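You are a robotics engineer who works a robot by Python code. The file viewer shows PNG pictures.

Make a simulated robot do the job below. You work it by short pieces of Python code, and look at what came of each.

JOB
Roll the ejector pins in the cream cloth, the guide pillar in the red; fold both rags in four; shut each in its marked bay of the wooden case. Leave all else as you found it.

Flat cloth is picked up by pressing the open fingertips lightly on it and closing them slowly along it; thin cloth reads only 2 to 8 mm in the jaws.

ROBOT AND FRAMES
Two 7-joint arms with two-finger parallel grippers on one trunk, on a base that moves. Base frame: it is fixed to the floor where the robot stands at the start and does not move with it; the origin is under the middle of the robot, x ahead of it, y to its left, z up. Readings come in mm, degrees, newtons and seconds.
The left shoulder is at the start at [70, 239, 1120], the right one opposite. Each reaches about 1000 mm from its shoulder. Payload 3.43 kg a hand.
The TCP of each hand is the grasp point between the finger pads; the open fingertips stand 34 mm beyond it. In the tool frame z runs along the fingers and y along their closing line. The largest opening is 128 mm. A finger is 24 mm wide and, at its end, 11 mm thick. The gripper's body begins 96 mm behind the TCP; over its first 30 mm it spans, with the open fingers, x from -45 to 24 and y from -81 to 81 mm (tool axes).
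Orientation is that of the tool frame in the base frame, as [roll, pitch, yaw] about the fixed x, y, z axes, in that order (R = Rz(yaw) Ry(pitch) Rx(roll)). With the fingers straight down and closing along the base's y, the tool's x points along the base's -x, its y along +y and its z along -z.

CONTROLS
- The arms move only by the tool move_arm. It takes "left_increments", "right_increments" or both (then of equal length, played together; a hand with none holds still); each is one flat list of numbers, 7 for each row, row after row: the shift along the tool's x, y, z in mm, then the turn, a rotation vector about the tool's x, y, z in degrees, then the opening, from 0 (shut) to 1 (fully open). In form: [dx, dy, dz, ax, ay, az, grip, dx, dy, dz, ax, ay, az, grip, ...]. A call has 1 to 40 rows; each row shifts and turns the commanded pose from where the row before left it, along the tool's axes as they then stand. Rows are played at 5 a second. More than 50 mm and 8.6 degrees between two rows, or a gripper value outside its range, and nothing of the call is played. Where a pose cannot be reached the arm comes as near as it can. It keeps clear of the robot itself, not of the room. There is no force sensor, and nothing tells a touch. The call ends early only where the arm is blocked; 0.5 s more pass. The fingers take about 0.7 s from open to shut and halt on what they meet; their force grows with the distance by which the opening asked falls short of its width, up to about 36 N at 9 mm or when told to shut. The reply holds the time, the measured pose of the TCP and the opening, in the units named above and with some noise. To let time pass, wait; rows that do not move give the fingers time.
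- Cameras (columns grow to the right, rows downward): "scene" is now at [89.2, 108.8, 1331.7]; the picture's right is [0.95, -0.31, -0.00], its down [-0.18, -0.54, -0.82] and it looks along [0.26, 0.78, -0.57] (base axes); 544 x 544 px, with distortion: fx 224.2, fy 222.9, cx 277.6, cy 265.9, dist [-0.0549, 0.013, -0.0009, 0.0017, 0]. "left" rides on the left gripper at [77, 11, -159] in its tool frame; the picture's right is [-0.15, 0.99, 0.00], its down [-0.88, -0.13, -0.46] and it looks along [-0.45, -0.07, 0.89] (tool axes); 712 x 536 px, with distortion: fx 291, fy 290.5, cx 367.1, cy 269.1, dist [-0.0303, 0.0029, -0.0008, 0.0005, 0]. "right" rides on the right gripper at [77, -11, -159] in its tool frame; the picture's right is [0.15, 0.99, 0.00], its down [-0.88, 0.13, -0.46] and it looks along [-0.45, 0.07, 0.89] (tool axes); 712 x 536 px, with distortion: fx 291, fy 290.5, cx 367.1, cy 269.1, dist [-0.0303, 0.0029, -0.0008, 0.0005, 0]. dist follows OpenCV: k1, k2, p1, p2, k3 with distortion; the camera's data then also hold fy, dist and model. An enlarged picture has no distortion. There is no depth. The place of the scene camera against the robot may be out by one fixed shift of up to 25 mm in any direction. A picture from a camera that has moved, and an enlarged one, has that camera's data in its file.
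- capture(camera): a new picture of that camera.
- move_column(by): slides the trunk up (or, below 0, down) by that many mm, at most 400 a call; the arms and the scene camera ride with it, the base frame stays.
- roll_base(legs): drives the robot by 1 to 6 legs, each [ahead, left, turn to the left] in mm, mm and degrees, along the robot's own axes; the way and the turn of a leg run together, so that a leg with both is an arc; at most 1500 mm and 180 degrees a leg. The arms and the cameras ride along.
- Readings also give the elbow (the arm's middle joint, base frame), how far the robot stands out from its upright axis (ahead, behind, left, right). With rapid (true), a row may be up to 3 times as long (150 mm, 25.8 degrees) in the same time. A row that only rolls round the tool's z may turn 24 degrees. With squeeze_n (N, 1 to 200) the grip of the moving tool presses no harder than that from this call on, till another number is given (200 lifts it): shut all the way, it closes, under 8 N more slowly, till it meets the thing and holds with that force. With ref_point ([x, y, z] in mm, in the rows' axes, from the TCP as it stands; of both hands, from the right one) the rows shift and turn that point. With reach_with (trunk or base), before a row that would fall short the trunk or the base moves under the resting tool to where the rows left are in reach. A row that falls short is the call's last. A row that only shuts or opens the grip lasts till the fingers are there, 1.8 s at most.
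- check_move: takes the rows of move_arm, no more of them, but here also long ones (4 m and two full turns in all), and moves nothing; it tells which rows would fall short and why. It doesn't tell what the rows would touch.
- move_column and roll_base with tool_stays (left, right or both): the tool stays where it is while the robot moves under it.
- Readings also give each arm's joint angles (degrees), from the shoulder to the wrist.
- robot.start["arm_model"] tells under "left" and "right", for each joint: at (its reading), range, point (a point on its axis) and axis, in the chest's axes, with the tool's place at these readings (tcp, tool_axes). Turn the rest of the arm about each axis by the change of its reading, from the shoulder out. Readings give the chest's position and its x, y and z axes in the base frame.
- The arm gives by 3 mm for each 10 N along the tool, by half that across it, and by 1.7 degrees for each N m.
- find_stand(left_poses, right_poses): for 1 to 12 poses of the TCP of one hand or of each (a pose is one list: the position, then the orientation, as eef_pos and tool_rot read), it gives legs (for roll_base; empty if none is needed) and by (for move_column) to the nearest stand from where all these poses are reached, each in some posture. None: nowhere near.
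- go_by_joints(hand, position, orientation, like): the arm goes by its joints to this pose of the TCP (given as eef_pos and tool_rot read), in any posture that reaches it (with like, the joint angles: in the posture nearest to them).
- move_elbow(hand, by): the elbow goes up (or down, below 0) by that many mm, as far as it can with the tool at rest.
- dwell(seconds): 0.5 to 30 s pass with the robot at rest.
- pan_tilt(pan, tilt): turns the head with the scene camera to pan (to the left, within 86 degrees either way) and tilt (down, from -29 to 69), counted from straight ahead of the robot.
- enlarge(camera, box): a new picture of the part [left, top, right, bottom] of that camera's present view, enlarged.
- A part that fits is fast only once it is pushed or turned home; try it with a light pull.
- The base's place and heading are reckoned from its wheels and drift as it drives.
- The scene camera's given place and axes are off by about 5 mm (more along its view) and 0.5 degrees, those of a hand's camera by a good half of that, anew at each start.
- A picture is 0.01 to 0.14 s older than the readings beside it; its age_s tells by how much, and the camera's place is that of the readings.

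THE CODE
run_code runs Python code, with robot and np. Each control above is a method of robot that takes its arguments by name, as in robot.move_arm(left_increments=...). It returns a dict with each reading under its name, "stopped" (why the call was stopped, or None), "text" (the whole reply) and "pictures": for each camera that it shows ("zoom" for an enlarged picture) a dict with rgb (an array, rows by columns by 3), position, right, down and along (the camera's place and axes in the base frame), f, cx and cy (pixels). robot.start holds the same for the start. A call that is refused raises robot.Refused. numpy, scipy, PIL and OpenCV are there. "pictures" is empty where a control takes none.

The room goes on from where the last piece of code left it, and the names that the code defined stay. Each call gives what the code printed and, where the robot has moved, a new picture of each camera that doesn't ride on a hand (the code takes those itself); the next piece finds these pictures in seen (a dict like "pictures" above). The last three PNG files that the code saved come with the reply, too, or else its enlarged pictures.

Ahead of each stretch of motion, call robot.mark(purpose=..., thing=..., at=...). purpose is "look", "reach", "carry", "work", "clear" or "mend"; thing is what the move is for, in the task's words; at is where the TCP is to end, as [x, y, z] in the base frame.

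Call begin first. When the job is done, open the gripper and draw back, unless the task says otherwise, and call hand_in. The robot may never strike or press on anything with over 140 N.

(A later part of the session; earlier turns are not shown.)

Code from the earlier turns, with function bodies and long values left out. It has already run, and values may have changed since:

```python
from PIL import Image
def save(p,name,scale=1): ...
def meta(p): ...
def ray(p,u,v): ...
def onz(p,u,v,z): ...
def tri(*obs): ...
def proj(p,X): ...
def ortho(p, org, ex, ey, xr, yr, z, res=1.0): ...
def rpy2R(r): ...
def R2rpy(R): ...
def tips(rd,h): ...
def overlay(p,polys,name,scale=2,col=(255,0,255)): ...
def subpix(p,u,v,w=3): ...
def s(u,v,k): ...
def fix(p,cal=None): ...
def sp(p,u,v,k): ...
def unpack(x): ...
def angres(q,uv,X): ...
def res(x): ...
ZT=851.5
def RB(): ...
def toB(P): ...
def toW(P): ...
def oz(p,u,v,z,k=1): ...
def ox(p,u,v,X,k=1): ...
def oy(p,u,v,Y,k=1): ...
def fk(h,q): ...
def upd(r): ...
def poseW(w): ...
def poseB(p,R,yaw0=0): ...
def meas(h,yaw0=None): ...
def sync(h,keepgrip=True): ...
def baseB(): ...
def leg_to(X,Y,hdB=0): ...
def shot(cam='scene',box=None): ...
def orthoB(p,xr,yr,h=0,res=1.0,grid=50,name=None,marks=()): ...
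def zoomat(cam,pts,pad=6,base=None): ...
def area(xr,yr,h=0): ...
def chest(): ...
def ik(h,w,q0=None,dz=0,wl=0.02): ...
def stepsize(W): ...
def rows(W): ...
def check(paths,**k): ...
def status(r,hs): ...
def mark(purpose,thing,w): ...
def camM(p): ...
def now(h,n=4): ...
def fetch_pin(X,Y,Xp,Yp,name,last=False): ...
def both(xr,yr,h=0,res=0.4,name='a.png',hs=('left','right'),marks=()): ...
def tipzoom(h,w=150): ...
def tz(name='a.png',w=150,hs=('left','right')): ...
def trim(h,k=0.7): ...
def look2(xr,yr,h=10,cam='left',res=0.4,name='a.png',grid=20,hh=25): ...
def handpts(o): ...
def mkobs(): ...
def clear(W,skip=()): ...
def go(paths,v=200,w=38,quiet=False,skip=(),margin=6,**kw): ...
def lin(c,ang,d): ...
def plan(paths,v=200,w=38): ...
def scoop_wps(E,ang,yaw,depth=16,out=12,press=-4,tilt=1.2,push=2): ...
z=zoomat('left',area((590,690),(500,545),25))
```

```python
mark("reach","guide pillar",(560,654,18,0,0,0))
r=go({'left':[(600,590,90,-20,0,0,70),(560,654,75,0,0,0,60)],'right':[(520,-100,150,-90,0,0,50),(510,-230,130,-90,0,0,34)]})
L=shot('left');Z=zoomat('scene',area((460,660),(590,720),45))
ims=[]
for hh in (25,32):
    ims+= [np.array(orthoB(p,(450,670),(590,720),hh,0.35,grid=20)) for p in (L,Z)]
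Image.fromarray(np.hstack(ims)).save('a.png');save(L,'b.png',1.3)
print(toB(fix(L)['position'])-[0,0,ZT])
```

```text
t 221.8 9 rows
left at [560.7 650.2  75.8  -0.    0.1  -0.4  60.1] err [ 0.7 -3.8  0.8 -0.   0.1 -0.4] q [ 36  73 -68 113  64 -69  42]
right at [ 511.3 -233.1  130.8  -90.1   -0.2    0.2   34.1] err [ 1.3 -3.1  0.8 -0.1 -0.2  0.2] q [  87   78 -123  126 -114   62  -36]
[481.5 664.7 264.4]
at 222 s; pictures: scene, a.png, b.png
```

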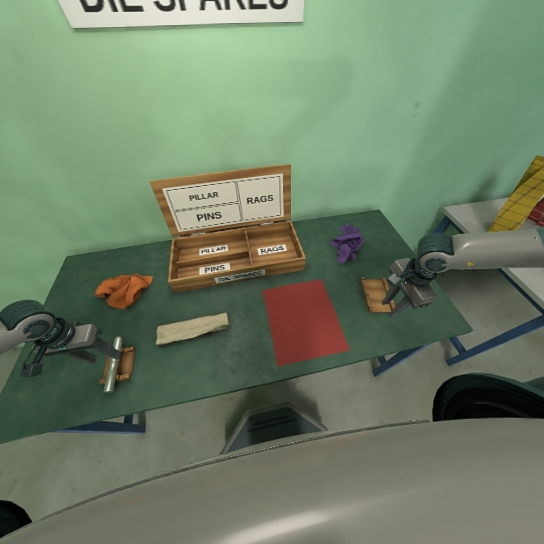

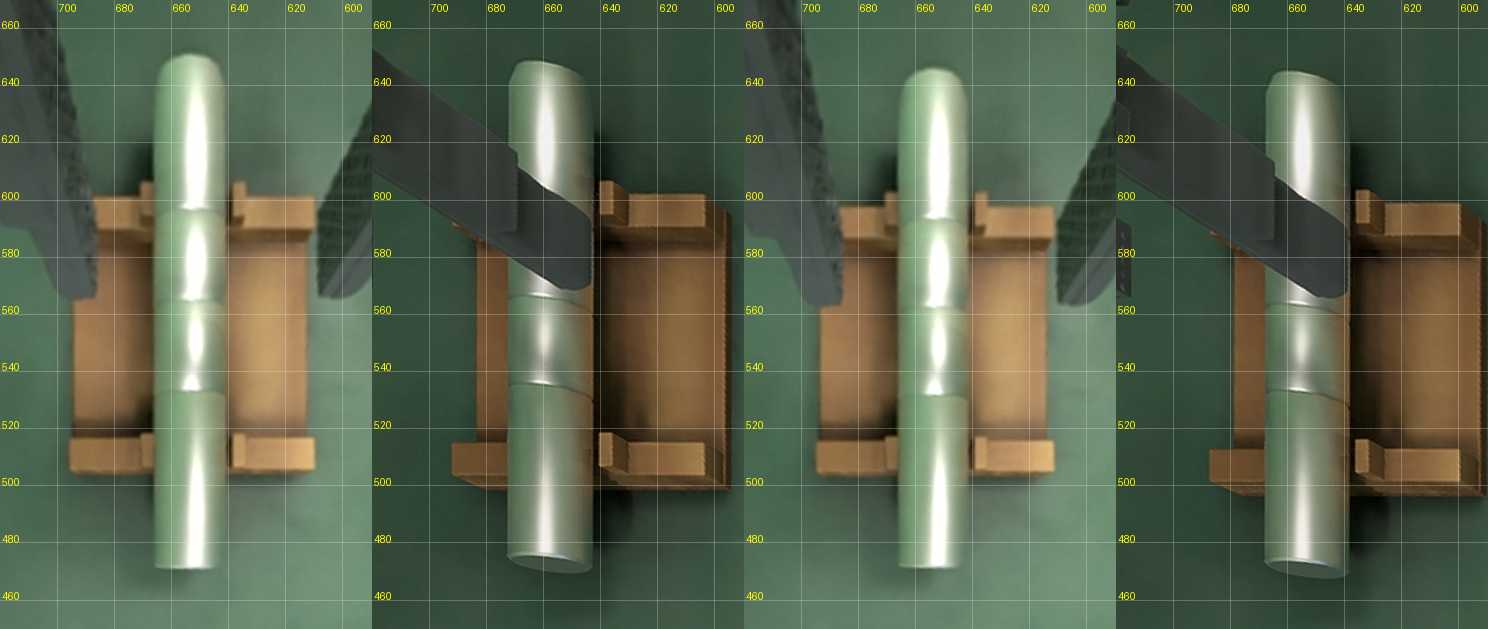

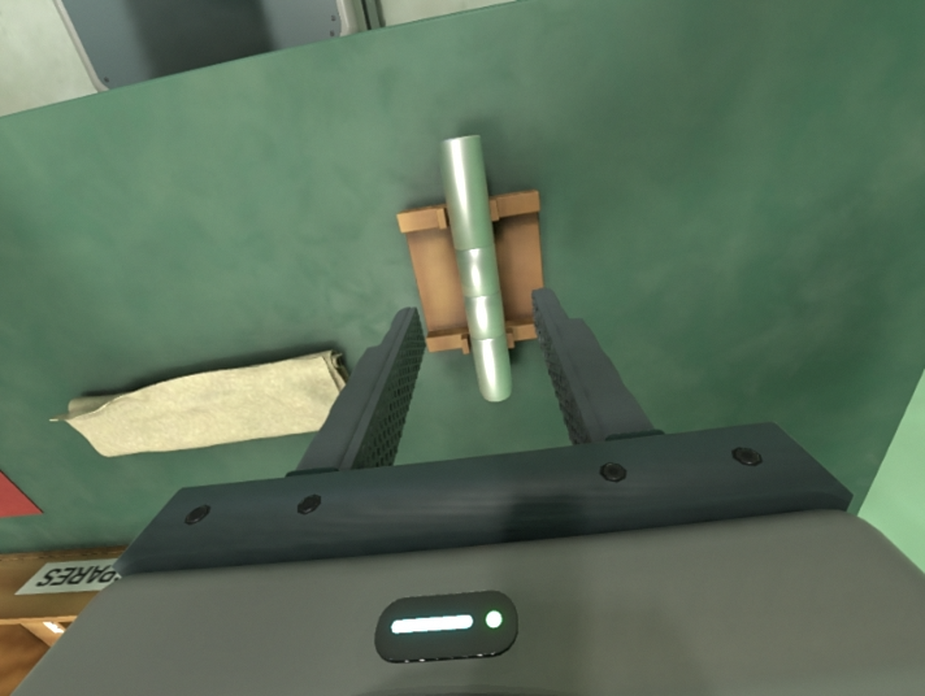

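```python
trim('left',0.6)
r=go({'left':[(556,653.5,50,0,0,0,52,100),(556,653.5,21,0,0,0,50,60),(556,653.5,21,0,0,0,0,-0.2),(556,653.5,21,0,0,0,0,-0.4)]},skip=('prack',))
mark("carry","guide pillar",(513,15,3,-90,0,0))
r=go({'left':[(556,653.5,62,0,0,0,0,80)]},skip=('prack',))
assert r['left_opening']>18
P={'left':[(545,520,90,-25,0,0,0),(516,110,70,-86,0,0,0),(513,15,25,-90,0,0,0,120)]}
rr=check(P)
if 'every row' in rr['text']:
    r=go(P)
    look2((420,620),(-140,170),h=12)
```

```text
t 223.6 6 rows
left at [556.4 655.3  20.8   0.   -0.2  -0.1  24.3] err [ 0.4  1.8 -0.2  0.  -0.2 -0.1] q [ 33  69 -70 107  60 -64  41]
t 224.7 3 rows
left at [555.8 657.   61.3   0.   -0.3  -0.   24.3] err [-0.2  3.5 -0.7  0.  -0.3 -0. ] q [ 35  72 -68 112  63 -68  42]
18 rows: every row is in reach
t 229.8 18 rows
left at [513.4  15.5  25.1 -89.9  -0.1  -0.3  24.3] err [ 0.4  0.5  0.1  0.1 -0.1 -0.3] q [ 48  -7 -93  87  48 -90   5]
at 230 s; pictures: scene, a.png
```

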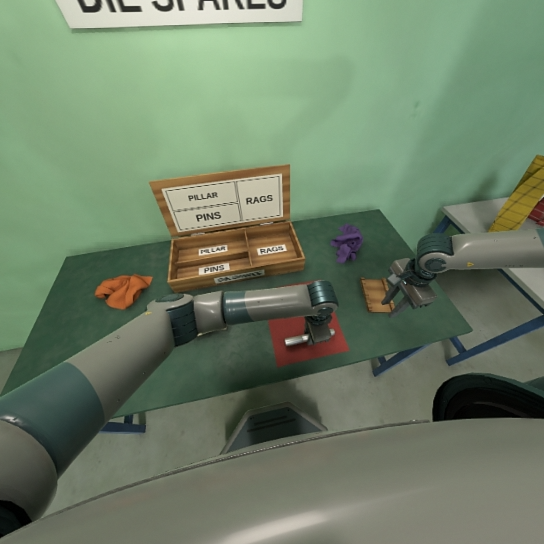

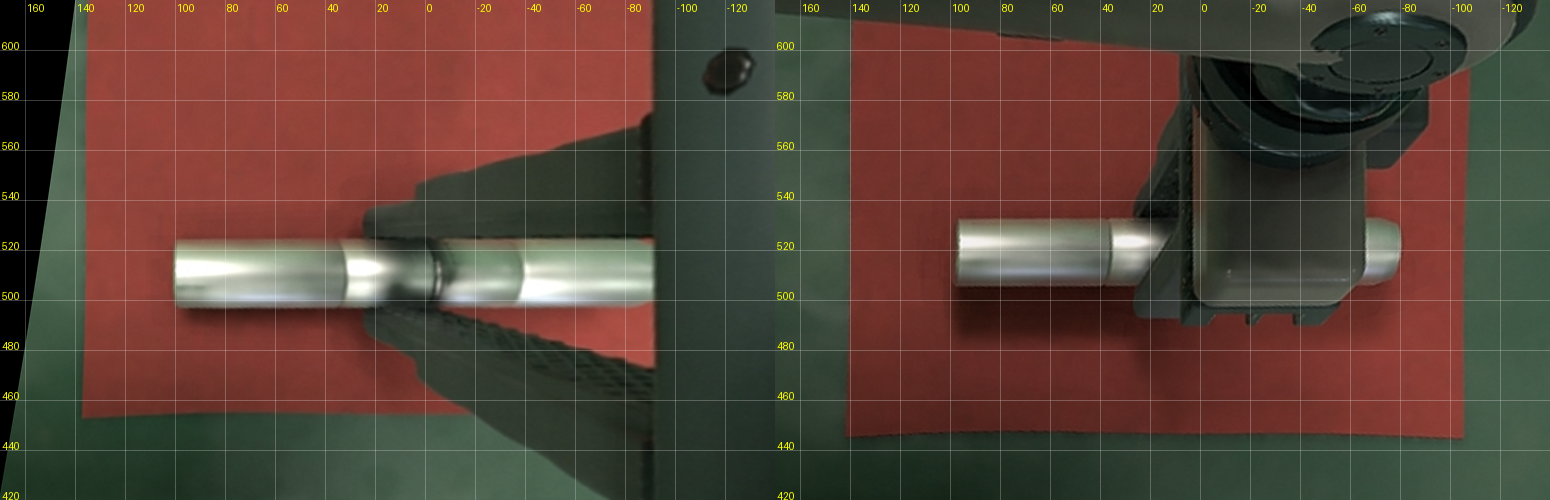

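```python
r=go({'left':[(513,16,8,-90,0,0,0,40),(513,16,1.2,-90,0,0,0,15)]})
mark("clear","guide pillar",(513,16,40,-90,0,0))
r=go({'left':[(513,16,1.6,-90,0,0,29,-0.2),(513,16,2.5,-90,0,0,34,-0.2),(513,16,42,-90,0,0,38,80)]})
mark("reach","front edge of the red cloth",(452,108,25,-90,0,0))
P={'left':[(475,85,48,-90,0,0,32),(451,108,26,-90,1.2,0,28,120)],'right':[(475,-150,85,-90,0,0,30),(451,-76,26,-90,1.2,0,28,120)]}
rr=check(P)
if 'every row' in rr['text']:
    r=go(P)
    both((420,560),(-130,170),0,0.4)
```

```text
t 230.9 4 rows
left at [512.   18.5   2.6 -89.8  -0.2   0.1  24.3] err [-1.   2.5  1.4  0.2 -0.2  0.1] q [ 47  -7 -94  85  47 -88   4]
t 232.8 4 rows
left at [512.   17.8  44.9 -89.9  -0.3   0.2  38.2] err [-1.   1.8  2.9  0.1 -0.3  0.2] q [ 49  -7 -92  90  50 -92   6]
7 rows: every row is in reach
t 235.2 7 rows
left at [449.9 108.8  26.4 -89.8   1.2   0.1  28.4] err [-1.1  0.8  0.4  0.2 -0.   0.1] q [ 45   5 -97 108  43 -95  15]
right at [453.2 -78.6  25.  -89.9   1.3   0.2  28.1] err [ 2.2 -2.6 -1.   0.1  0.1  0.2] q [  63   55 -121  130 -143   65    3]
at 235 s; pictures: scene, a.png
```

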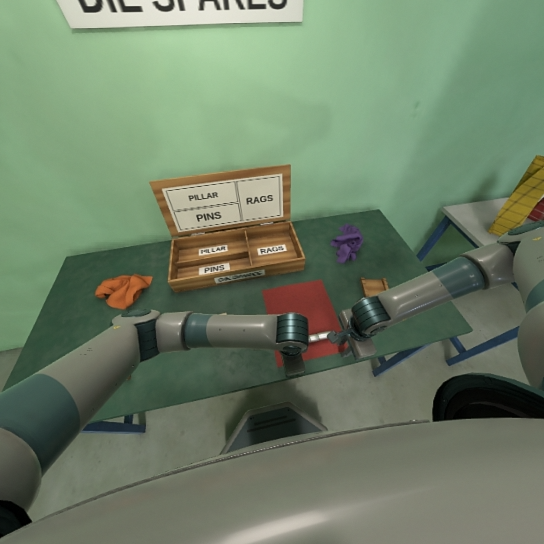

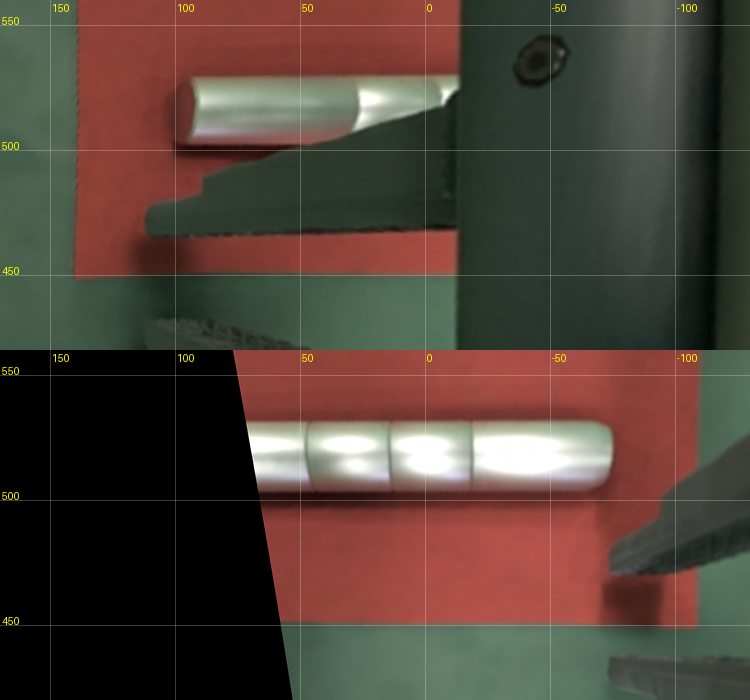

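```python
trim('right',0.6);trim('left',0.6)
dl,sl=scoop_wps((450,108),180,-90,depth=18,push=3);dr,sr=scoop_wps((450,-76),180,-90,depth=18,push=3)
r=go({'left':dl,'right':dr})
mark("work","red cloth: pinch the front edge",(464,108,0,-90,0,0))
r=go({'left':sl,'right':sr})
tz('a.png',100)
```

```text
t 236.3 4 rows
left at [453.4 109.   -1.1 -89.9   1.1  -0.2  30.3] err [ 0.4  1.   2.9  0.1 -0.1 -0.2] q [ 44   5 -98 104  41 -91  13]
right at [453.3 -75.5  -0.2 -90.    1.3  -0.1  30.3] err [ 0.3  0.5  3.8  0.   0.1 -0.1] q [  60   53 -120  127 -144   64    3]
t 238.6 10 rows
left at [463.9 108.7   0.5 -90.    0.4  -0.1   2.2] err [-0.1  0.7  3.   0.   0.  -0.1] q [ 44   5 -97 103  43 -91  11]
right at [464.2 -75.4  -2.1 -90.    0.4  -0.    2.1] err [0.2 0.6 0.4 0.  0.  0. ] q [  61   52 -120  125 -141   63    1]
at 240 s; pictures: scene, a.png
```

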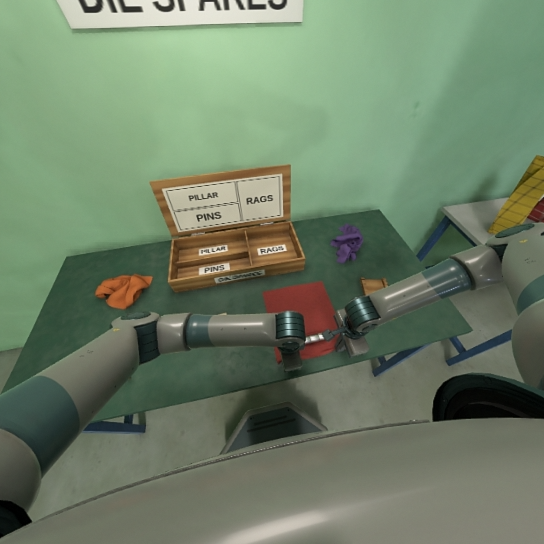

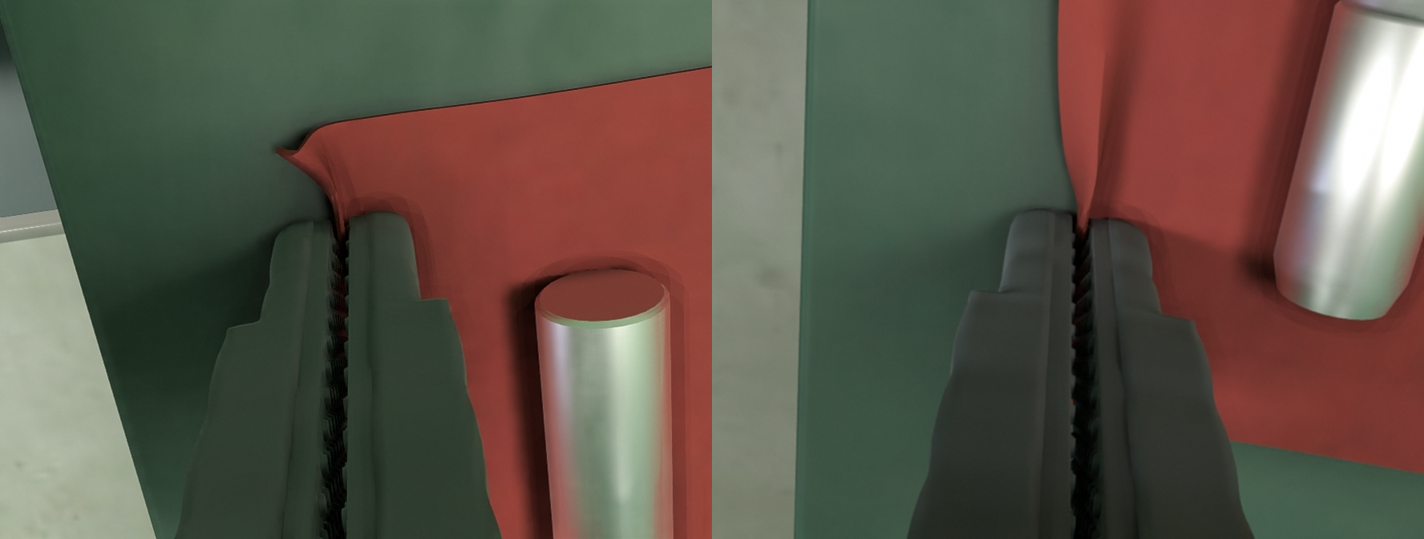

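```python
mark("work","red cloth: fold the edge over the pillar",(535,108,30,-90,-25,0))
def two(wps,YL,YR): return {'left':[(w[0],YL,w[1],-90,w[2],0)+tuple(w[3:]) for w in wps],'right':[(w[0],YR,w[1],-90,w[2],0)+tuple(w[3:]) for w in wps]}
r=go(two([(473,17,0,0,50),(490,34,-6,0,50),(515,34,-18,0,35),(535,30,-28,0,22)],108,-76))
Z=zoomat('scene',area((470,600),(-115,145),35));save(Z,'b.png',1.5)
tz('a.png',130)
```

```text
t 244.1 16 rows
left at [535.4 108.6  29.3 -89.9 -28.    0.    2.3] err [ 0.4  0.6 -0.7  0.1 -0.   0. ] q [ 50   2 -83  75  76 -93 -18]
right at [534.  -75.7  30.4 -89.9 -27.8  -0.    2. ] err [-1.   0.3  0.4  0.1  0.2 -0. ] q [  72   42 -117   97  -85   69  -38]
at 244 s; pictures: scene, b.png, a.png
```

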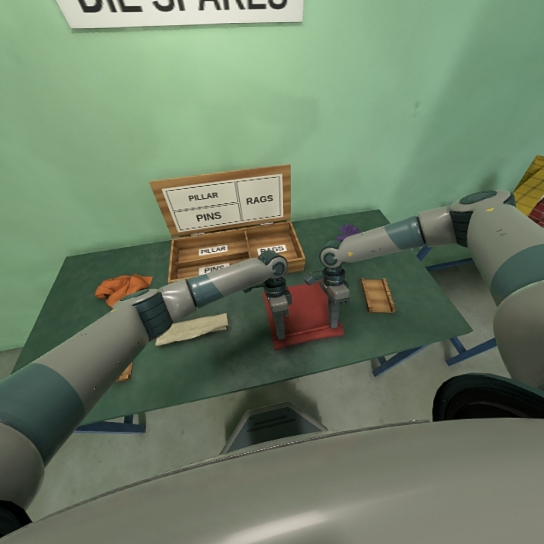

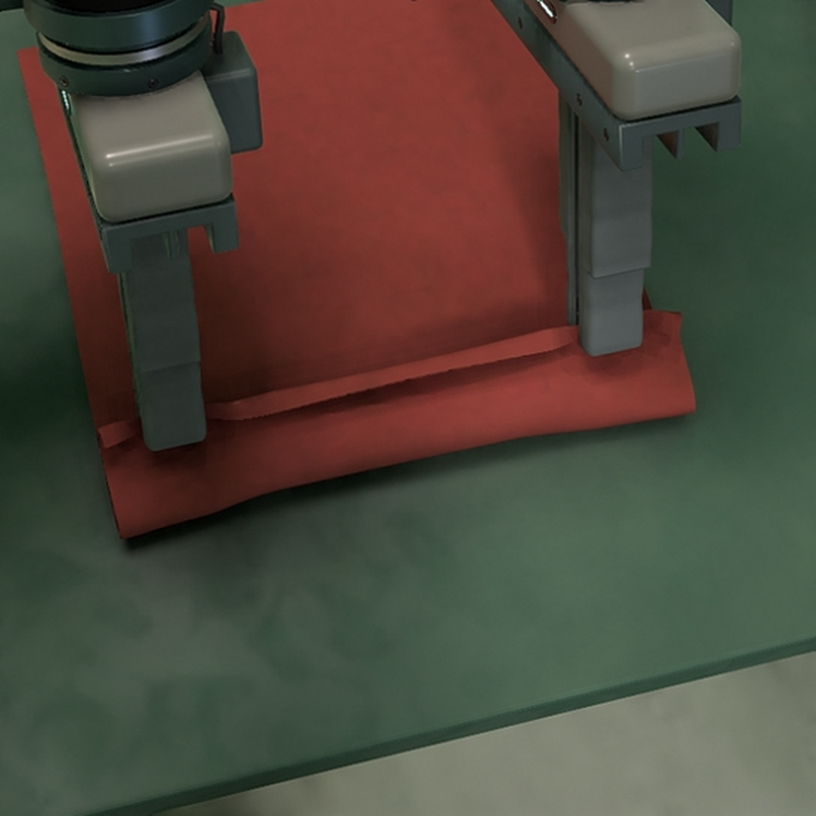

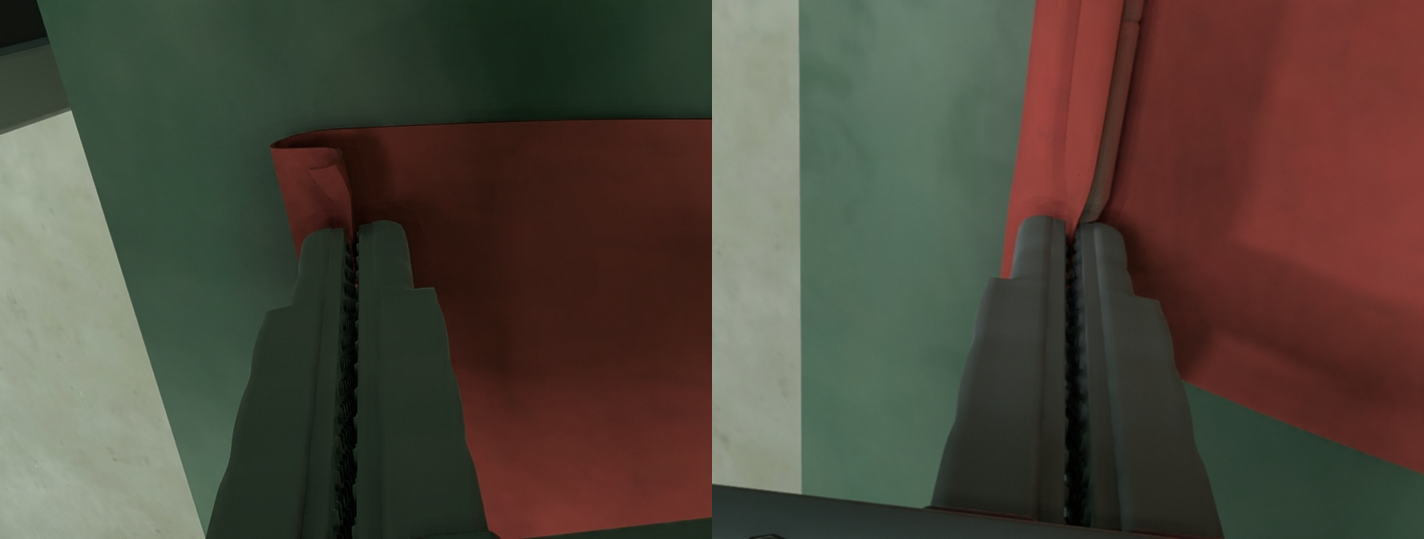

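```python
look2((480,580),(-130,160),h=14,cam='right',res=0.38,grid=10)
print(toB(fix(shot('right'))['position'])-[0,0,ZT])
```

```text
[613.1  -2.5 203.4]
at 244 s; pictures: a.png
```

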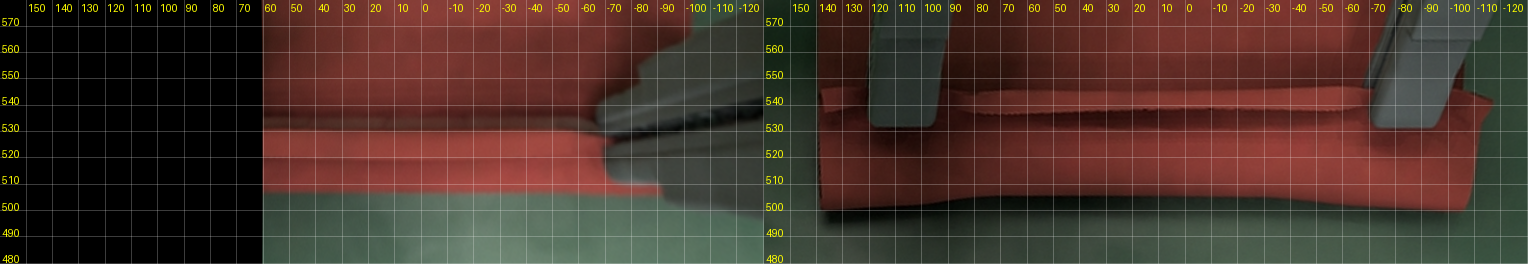

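```python
P=two([(541,25,-32,0,20),(551,22,-32,16,-0.6),(572,15,-28,20,50),(650,45,-10,28,130),(745,26,-1.2,30,130)],108,-76)
r=go({h:P[h][:1] for h in P},quiet=True)
mark("reach","far edge of the red cloth",(745,108,26,-90,0,0))
r=go({h:P[h][1:] for h in P})
Z=zoomat('scene',area((470,760),(-115,145),35));save(Z,'b.png',1.5)
both((480,790),(-130,170),0,0.55)
```

```text
t 248.2 12 rows
left at [745.6 109.   26.6 -90.   -1.3   0.1  29.9] err [ 0.6  1.   0.6  0.  -0.1  0.1] q [ 59  -3 -85  58  61 -79 -28]
right at [744.2 -75.7  25.7 -90.   -1.4  -0.1  29.9] err [-0.8  0.3 -0.3 -0.  -0.2 -0.1] q [  75   36 -114   82  -98   57  -39]
at 248 s; pictures: scene, b.png, a.png
```

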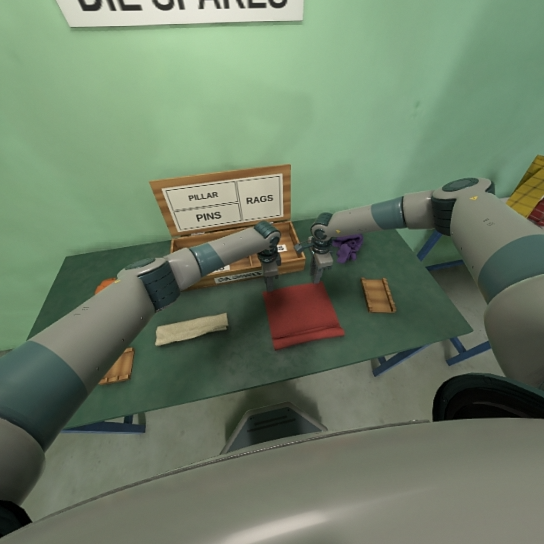

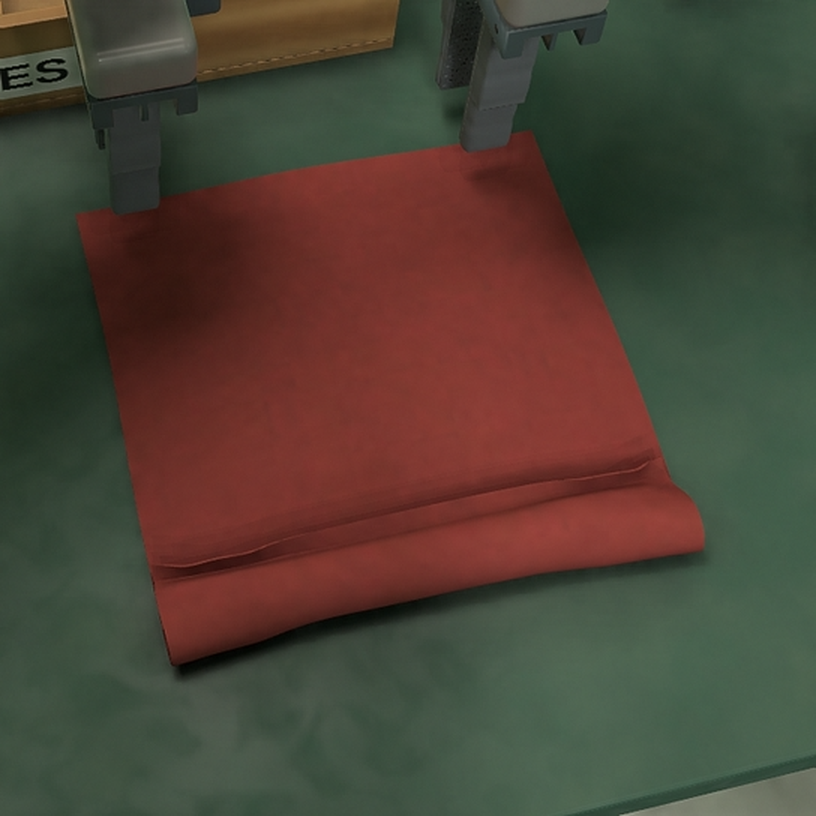

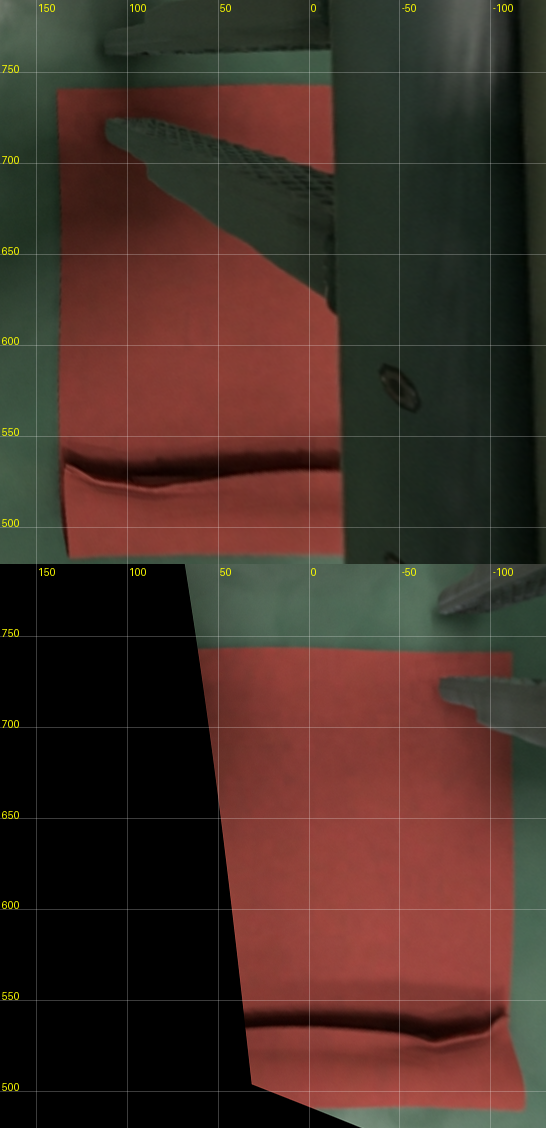

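```python
dl,sl=scoop_wps((741,108),0,-90,depth=17,push=2);dr,sr=scoop_wps((741.5,-76),0,-90,depth=17,push=2)
r=go({'left':dl,'right':dr})
mark("work","red cloth: pinch the far edge",(727,108,0,-90,0,0))
r=go({'left':sl,'right':sr})
tz('a.png',100)
F=two([(714,35,2,0,100),(665,118,6,0,150),(560,172,10,0,150),(450,140,14,0,150),(392,75,18,0,120),(383,28,20,0,70)],108,-76)
F['right']=[w[:5]+(b,)+w[6:] for w,b in zip(F['right'],(2,8,14,20,20,16))]
rr=check(F)
```

```text
t 249.3 4 rows
left at [738.  108.8  -0.2 -90.1  -1.2   0.1  29.9] err [-0.5  0.8  3.8 -0.1  0.   0.1] q [ 57  -4 -86  55  60 -77 -29]
right at [739.1 -74.1  -1.1 -90.   -1.3  -0.   29.4] err [ 0.1  1.9  2.9  0.  -0.1 -0. ] q [  72   35 -114   80 -100   55  -40]
t 251.8 10 rows
left at [729.  108.2  -0.2 -90.1  -0.3  -0.1   1.9] err [ 2.   0.2  2.3 -0.1  0.1 -0.1] q [ 57  -2 -88  59  59 -76 -25]
right at [729.  -74.6   0.4 -89.8  -0.1   0.1   2. ] err [1.5 1.4 2.9 0.2 0.3 0.1] q [  72   37 -115   83 -103   54  -36]
20 rows: right hand would fall short: row 13, 14 (row 13: joint 4 at its end (1 is at the shoulder); short by 9.0 mm and 0.0 degrees; another posture of the arm reaches the last pose; with reach_with the robot looks for a place from which the rows are in reach)
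at 252 s; pictures: scene, a.png
```

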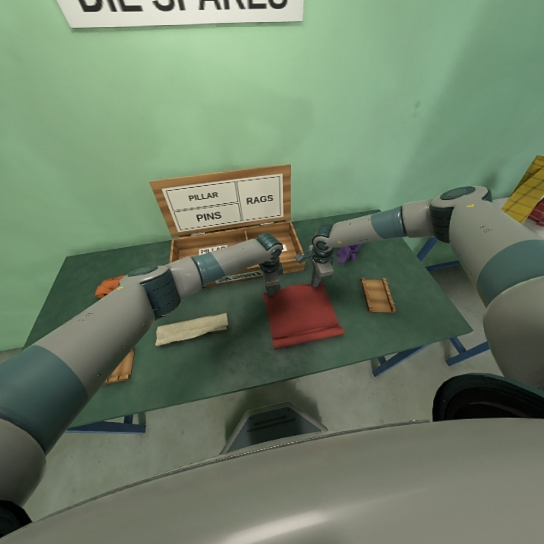

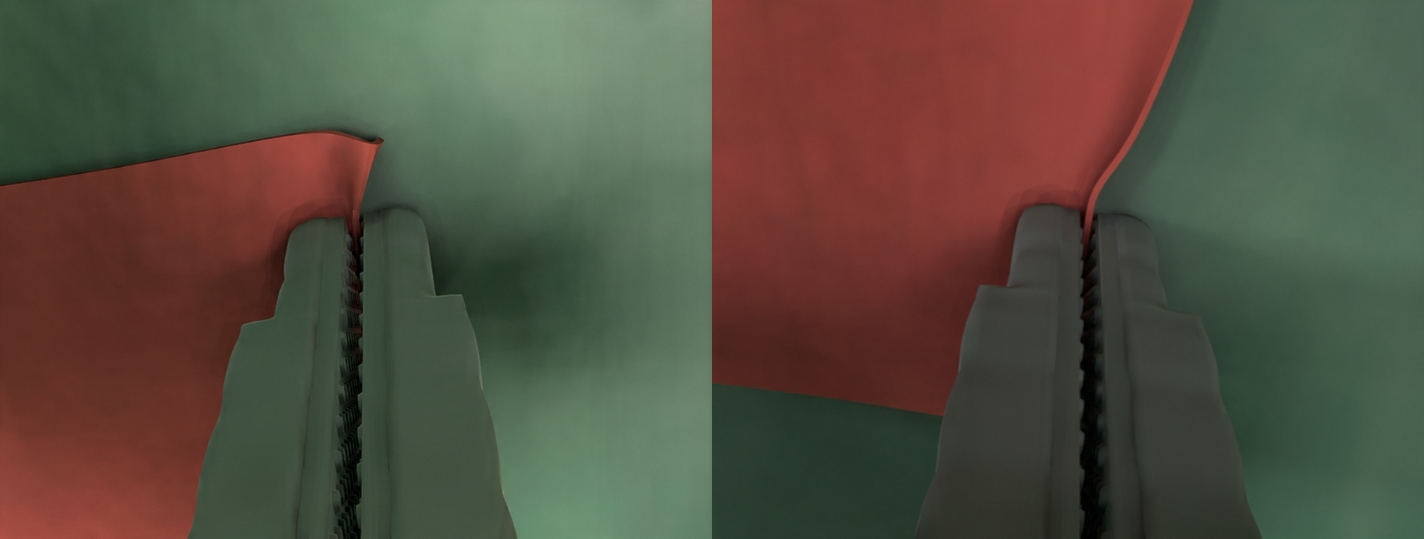

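```python
F=two([(714,35,2,0,100),(665,118,4,0,150),(560,168,6,0,150),(450,130,8,0,150),(394,70,14,0,120),(385,28,20,0,70)],108,-76)
F['right']=[w[:5]+(b,)+w[6:] for w,b in zip(F['right'],(2,10,20,28,26,20))]
rr=check(F)
if 'every row' in rr['text']:
    mark("work","red cloth: wrap over the pillar",(385,108,28,-90,20,0))
    r=go(F)
    Z=zoomat('scene',area((380,600),(-115,145),35));save(Z,'b.png',1.5)
    look2((380,580),(-130,160),h=18,cam='right')
```

```text
20 rows: every row is in reach
t 257.3 20 rows
left at [384.4 110.1  28.7 -89.9  19.8  -0.3   2. ] err [-0.6  2.1  0.7  0.1 -0.2 -0.3] q [  51   -7 -123  117   30 -102   46]
right at [384.8 -75.6  29.  -89.7  19.9  20.1   2. ] err [-0.2  0.4  1.   0.3 -0.1  0.1] q [ -33   63  -30  134 -164   43  -30]
at 257 s; pictures: scene, b.png, a.png
```

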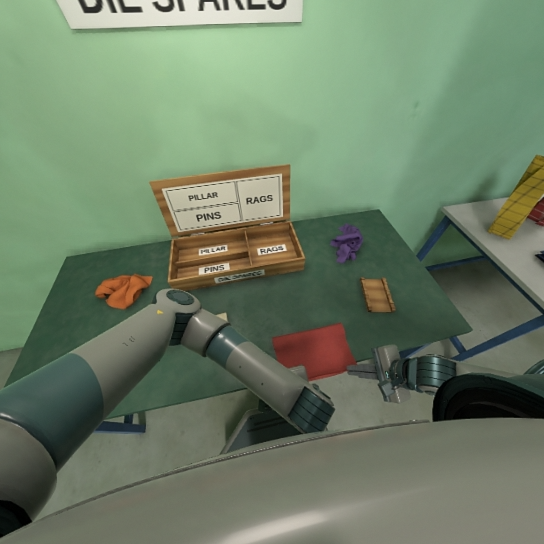

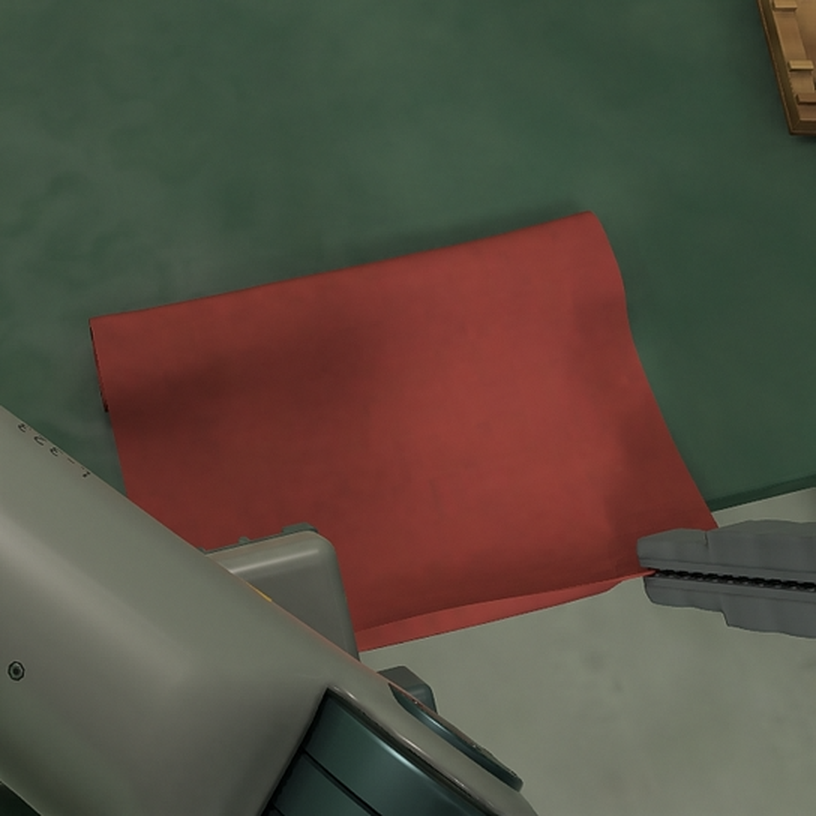

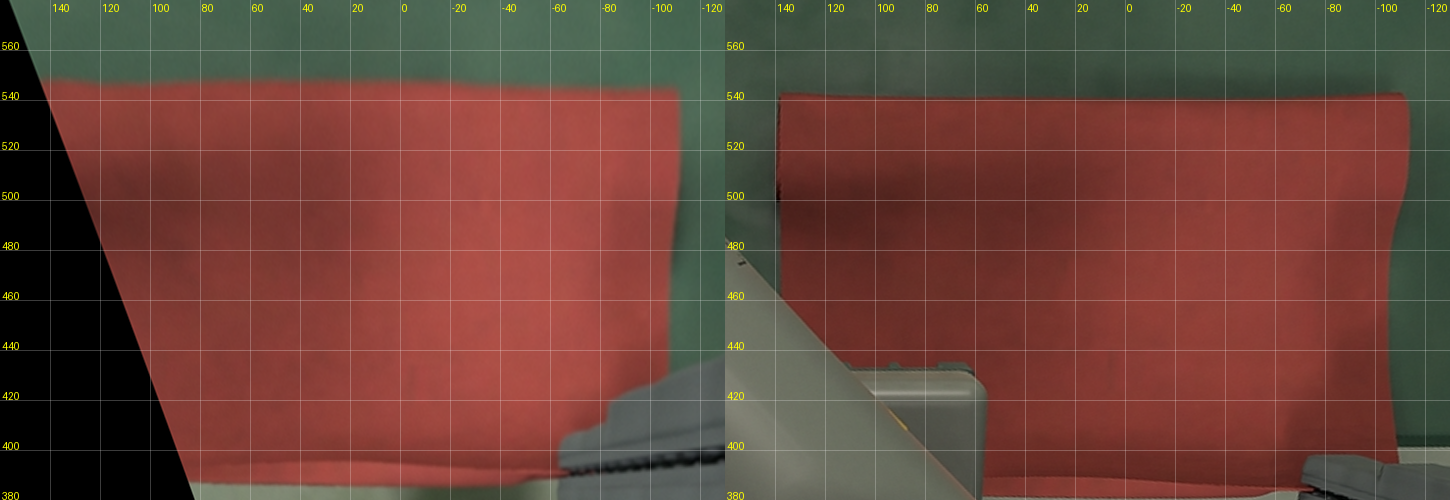

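```python
P={'left':[(382,108,9,-90,22,0,0,50),(374,108,7,-90,22,0,18,-0.6),(358,108,12,-90,16,0,26,60),(375,112,50,-90,6,0,30,120),(470,300,110,-90,0,0,60),(560,480,110,-90,0,0,70)],
   'right':[(382,-76,9,-90,22,18,0,50),(374,-76,7,-90,22,18,18,-0.6),(358,-76,12,-90,16,18,26,60),(378,-74,46,-85,4,16,30,120),(460,-30,58,-45,0,6,70),(506,15,48,0,0,0,90,140)]}
rr=check(P)
rr2=check({'left':P['left']+[P['left'][-1]]*2,'right':P['right']+[(506,15,26,0,0,0,90),(740,15,26,0,0,0,90)]})
```

```text
22 rows: every row is in reach
31 rows: every row is in reach
at 257 s; pictures: scene
```

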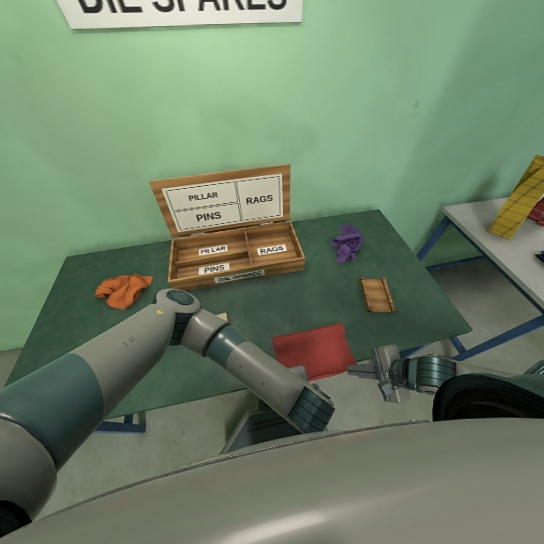

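```python
r=go({h:P[h][:1] for h in P},quiet=True)
mark("reach","wrapped guide pillar",(506,15,48,0,0,0))
r=go({h:P[h][1:] for h in P})
Z=zoomat('scene',area((380,600),(-115,145),35));save(Z,'b.png',1.5)
look2((380,580),(-130,160),h=16,cam='right')
```

```text
t 263.8 20 rows
left at [559.7 481.7 109.1 -90.2  -0.   -0.3  70.2] err [-0.3  1.7 -0.9 -0.2 -0.  -0.3] q [  76   55 -113  125   62  -68  -12]
right at [505.4  16.2  48.5   0.2  -0.    0.1  89.9] err [-0.6  1.2  0.5  0.2 -0.   0.1] q [  24   39  -60  126 -140  100 -112]
at 264 s; pictures: scene, b.png, a.png
```

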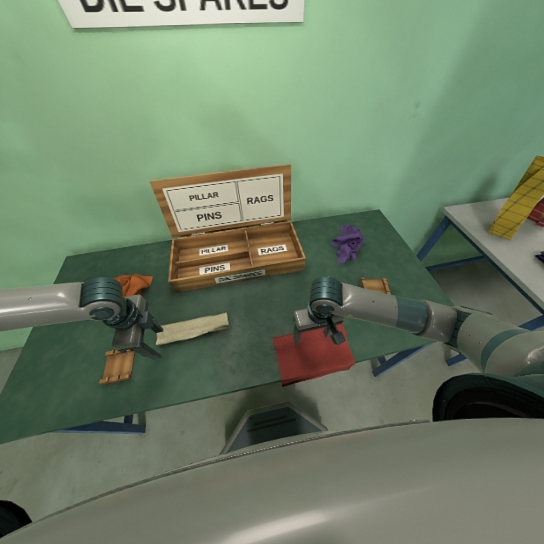

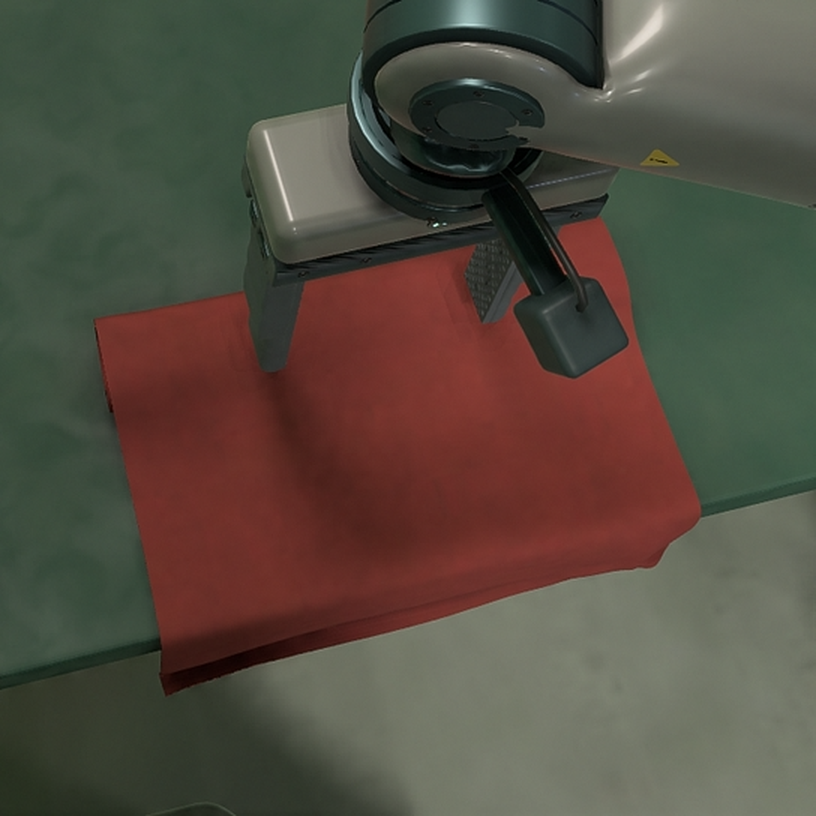

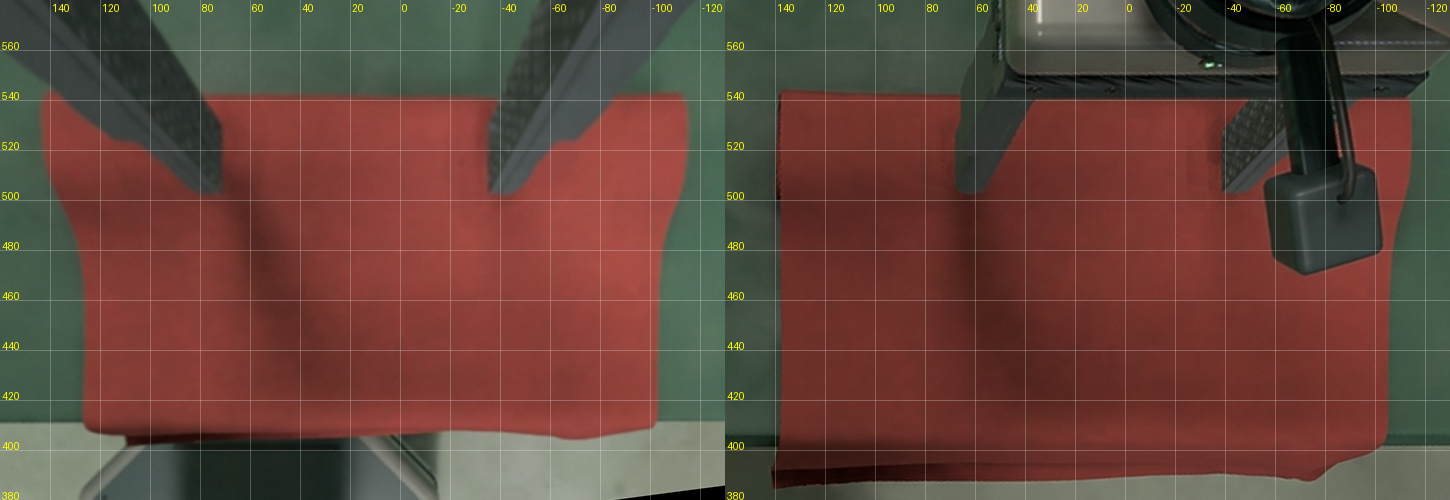

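```python
def stroke(xc,top,Y=15,yaw0=0,yaw1=0,nxt=True,adv=35):
    h=top-2.8
    w=[(xc-16,Y,top+6,yaw0,0,0,90,80),(xc-16,Y,h-0.8,yaw0,0,0,90,30),(xc-16+adv,Y,h,(yaw0+yaw1)/2,0,0,90,45),(xc-16+2*adv,Y,h-0.6,yaw1,0,0,90,35),(xc-16+2*adv,Y,top+9,yaw1,0,0,90,50)]
    if nxt: w.append((xc+adv-16,Y,top+10,0,0,0,90,120))
    return w
mark("work","guide pillar: roll it up",(575,15,24,0,0,0))
r=go({'right':stroke(521,26.3)})
look2((420,620),(-130,160),h=16,cam='right')
```

```text
t 267.1 14 rows
right at [539.7  15.2  37.    0.1   0.1   0.1  89.9] err [-0.3  0.2  0.7  0.1  0.1  0.1] q [  26   38  -59  120 -139   98 -116]
at 267 s; pictures: scene, a.png
```

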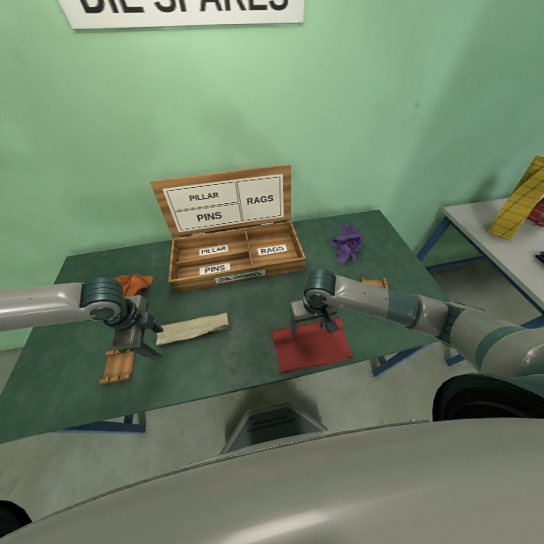

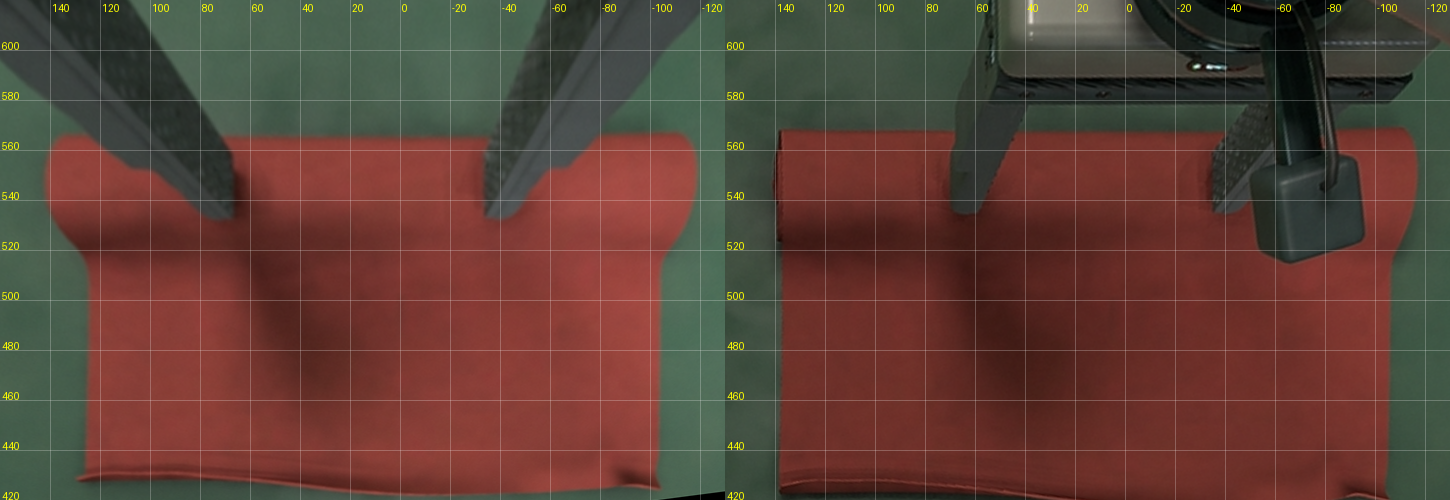

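```python
r=go({'right':stroke(547,26.8,adv=33)[:-1]+stroke(578,27.3,adv=33)})
look2((480,690),(-130,160),h=16,cam='right')
```

```text
t 273.3 28 rows
right at [594.1  15.3  38.6   0.   -0.    0.1  89.9] err [-0.9  0.3  1.3  0.  -0.   0.1] q [  30   35  -58  112 -136   97 -120]
at 273 s; pictures: scene, a.png
```

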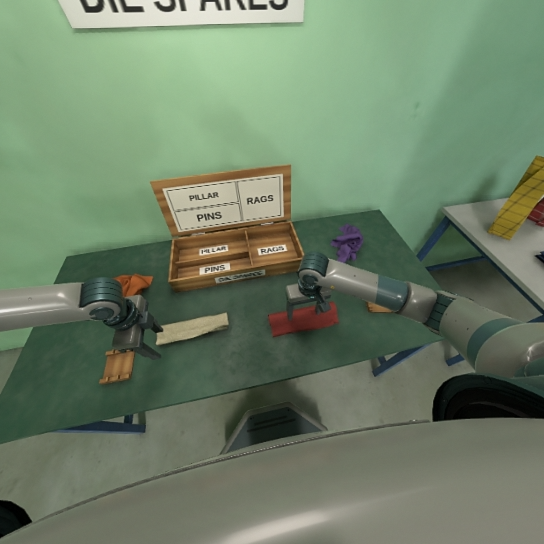

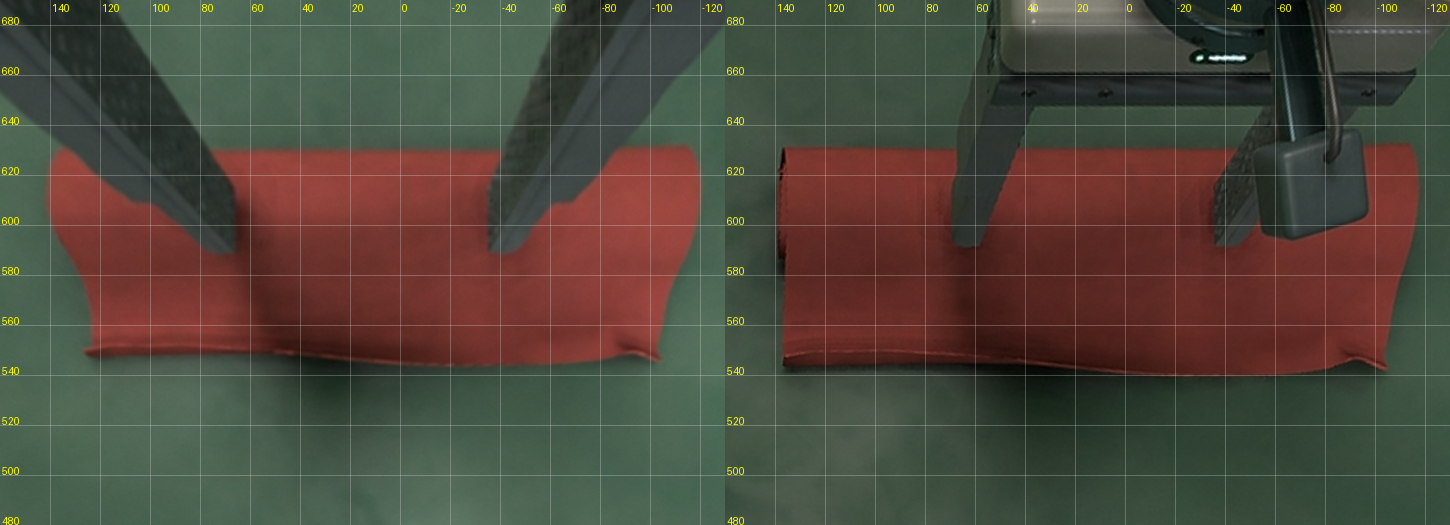

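```python
r=go({'right':stroke(610,28,adv=35,nxt=False)})
look2((540,720),(-130,160),h=16,cam='right')
z=zoomat('scene',area((600,680),(-120,150),35));save(z,'b.png',1.5)
```

```text
t 276.4 13 rows
right at [663.3  17.   37.7   0.1  -0.    0.1  89.9] err [-0.7  2.   0.7  0.1 -0.   0.1] q [  36   32  -58  100 -133   94 -127]
at 276 s; pictures: scene, a.png, b.png
```

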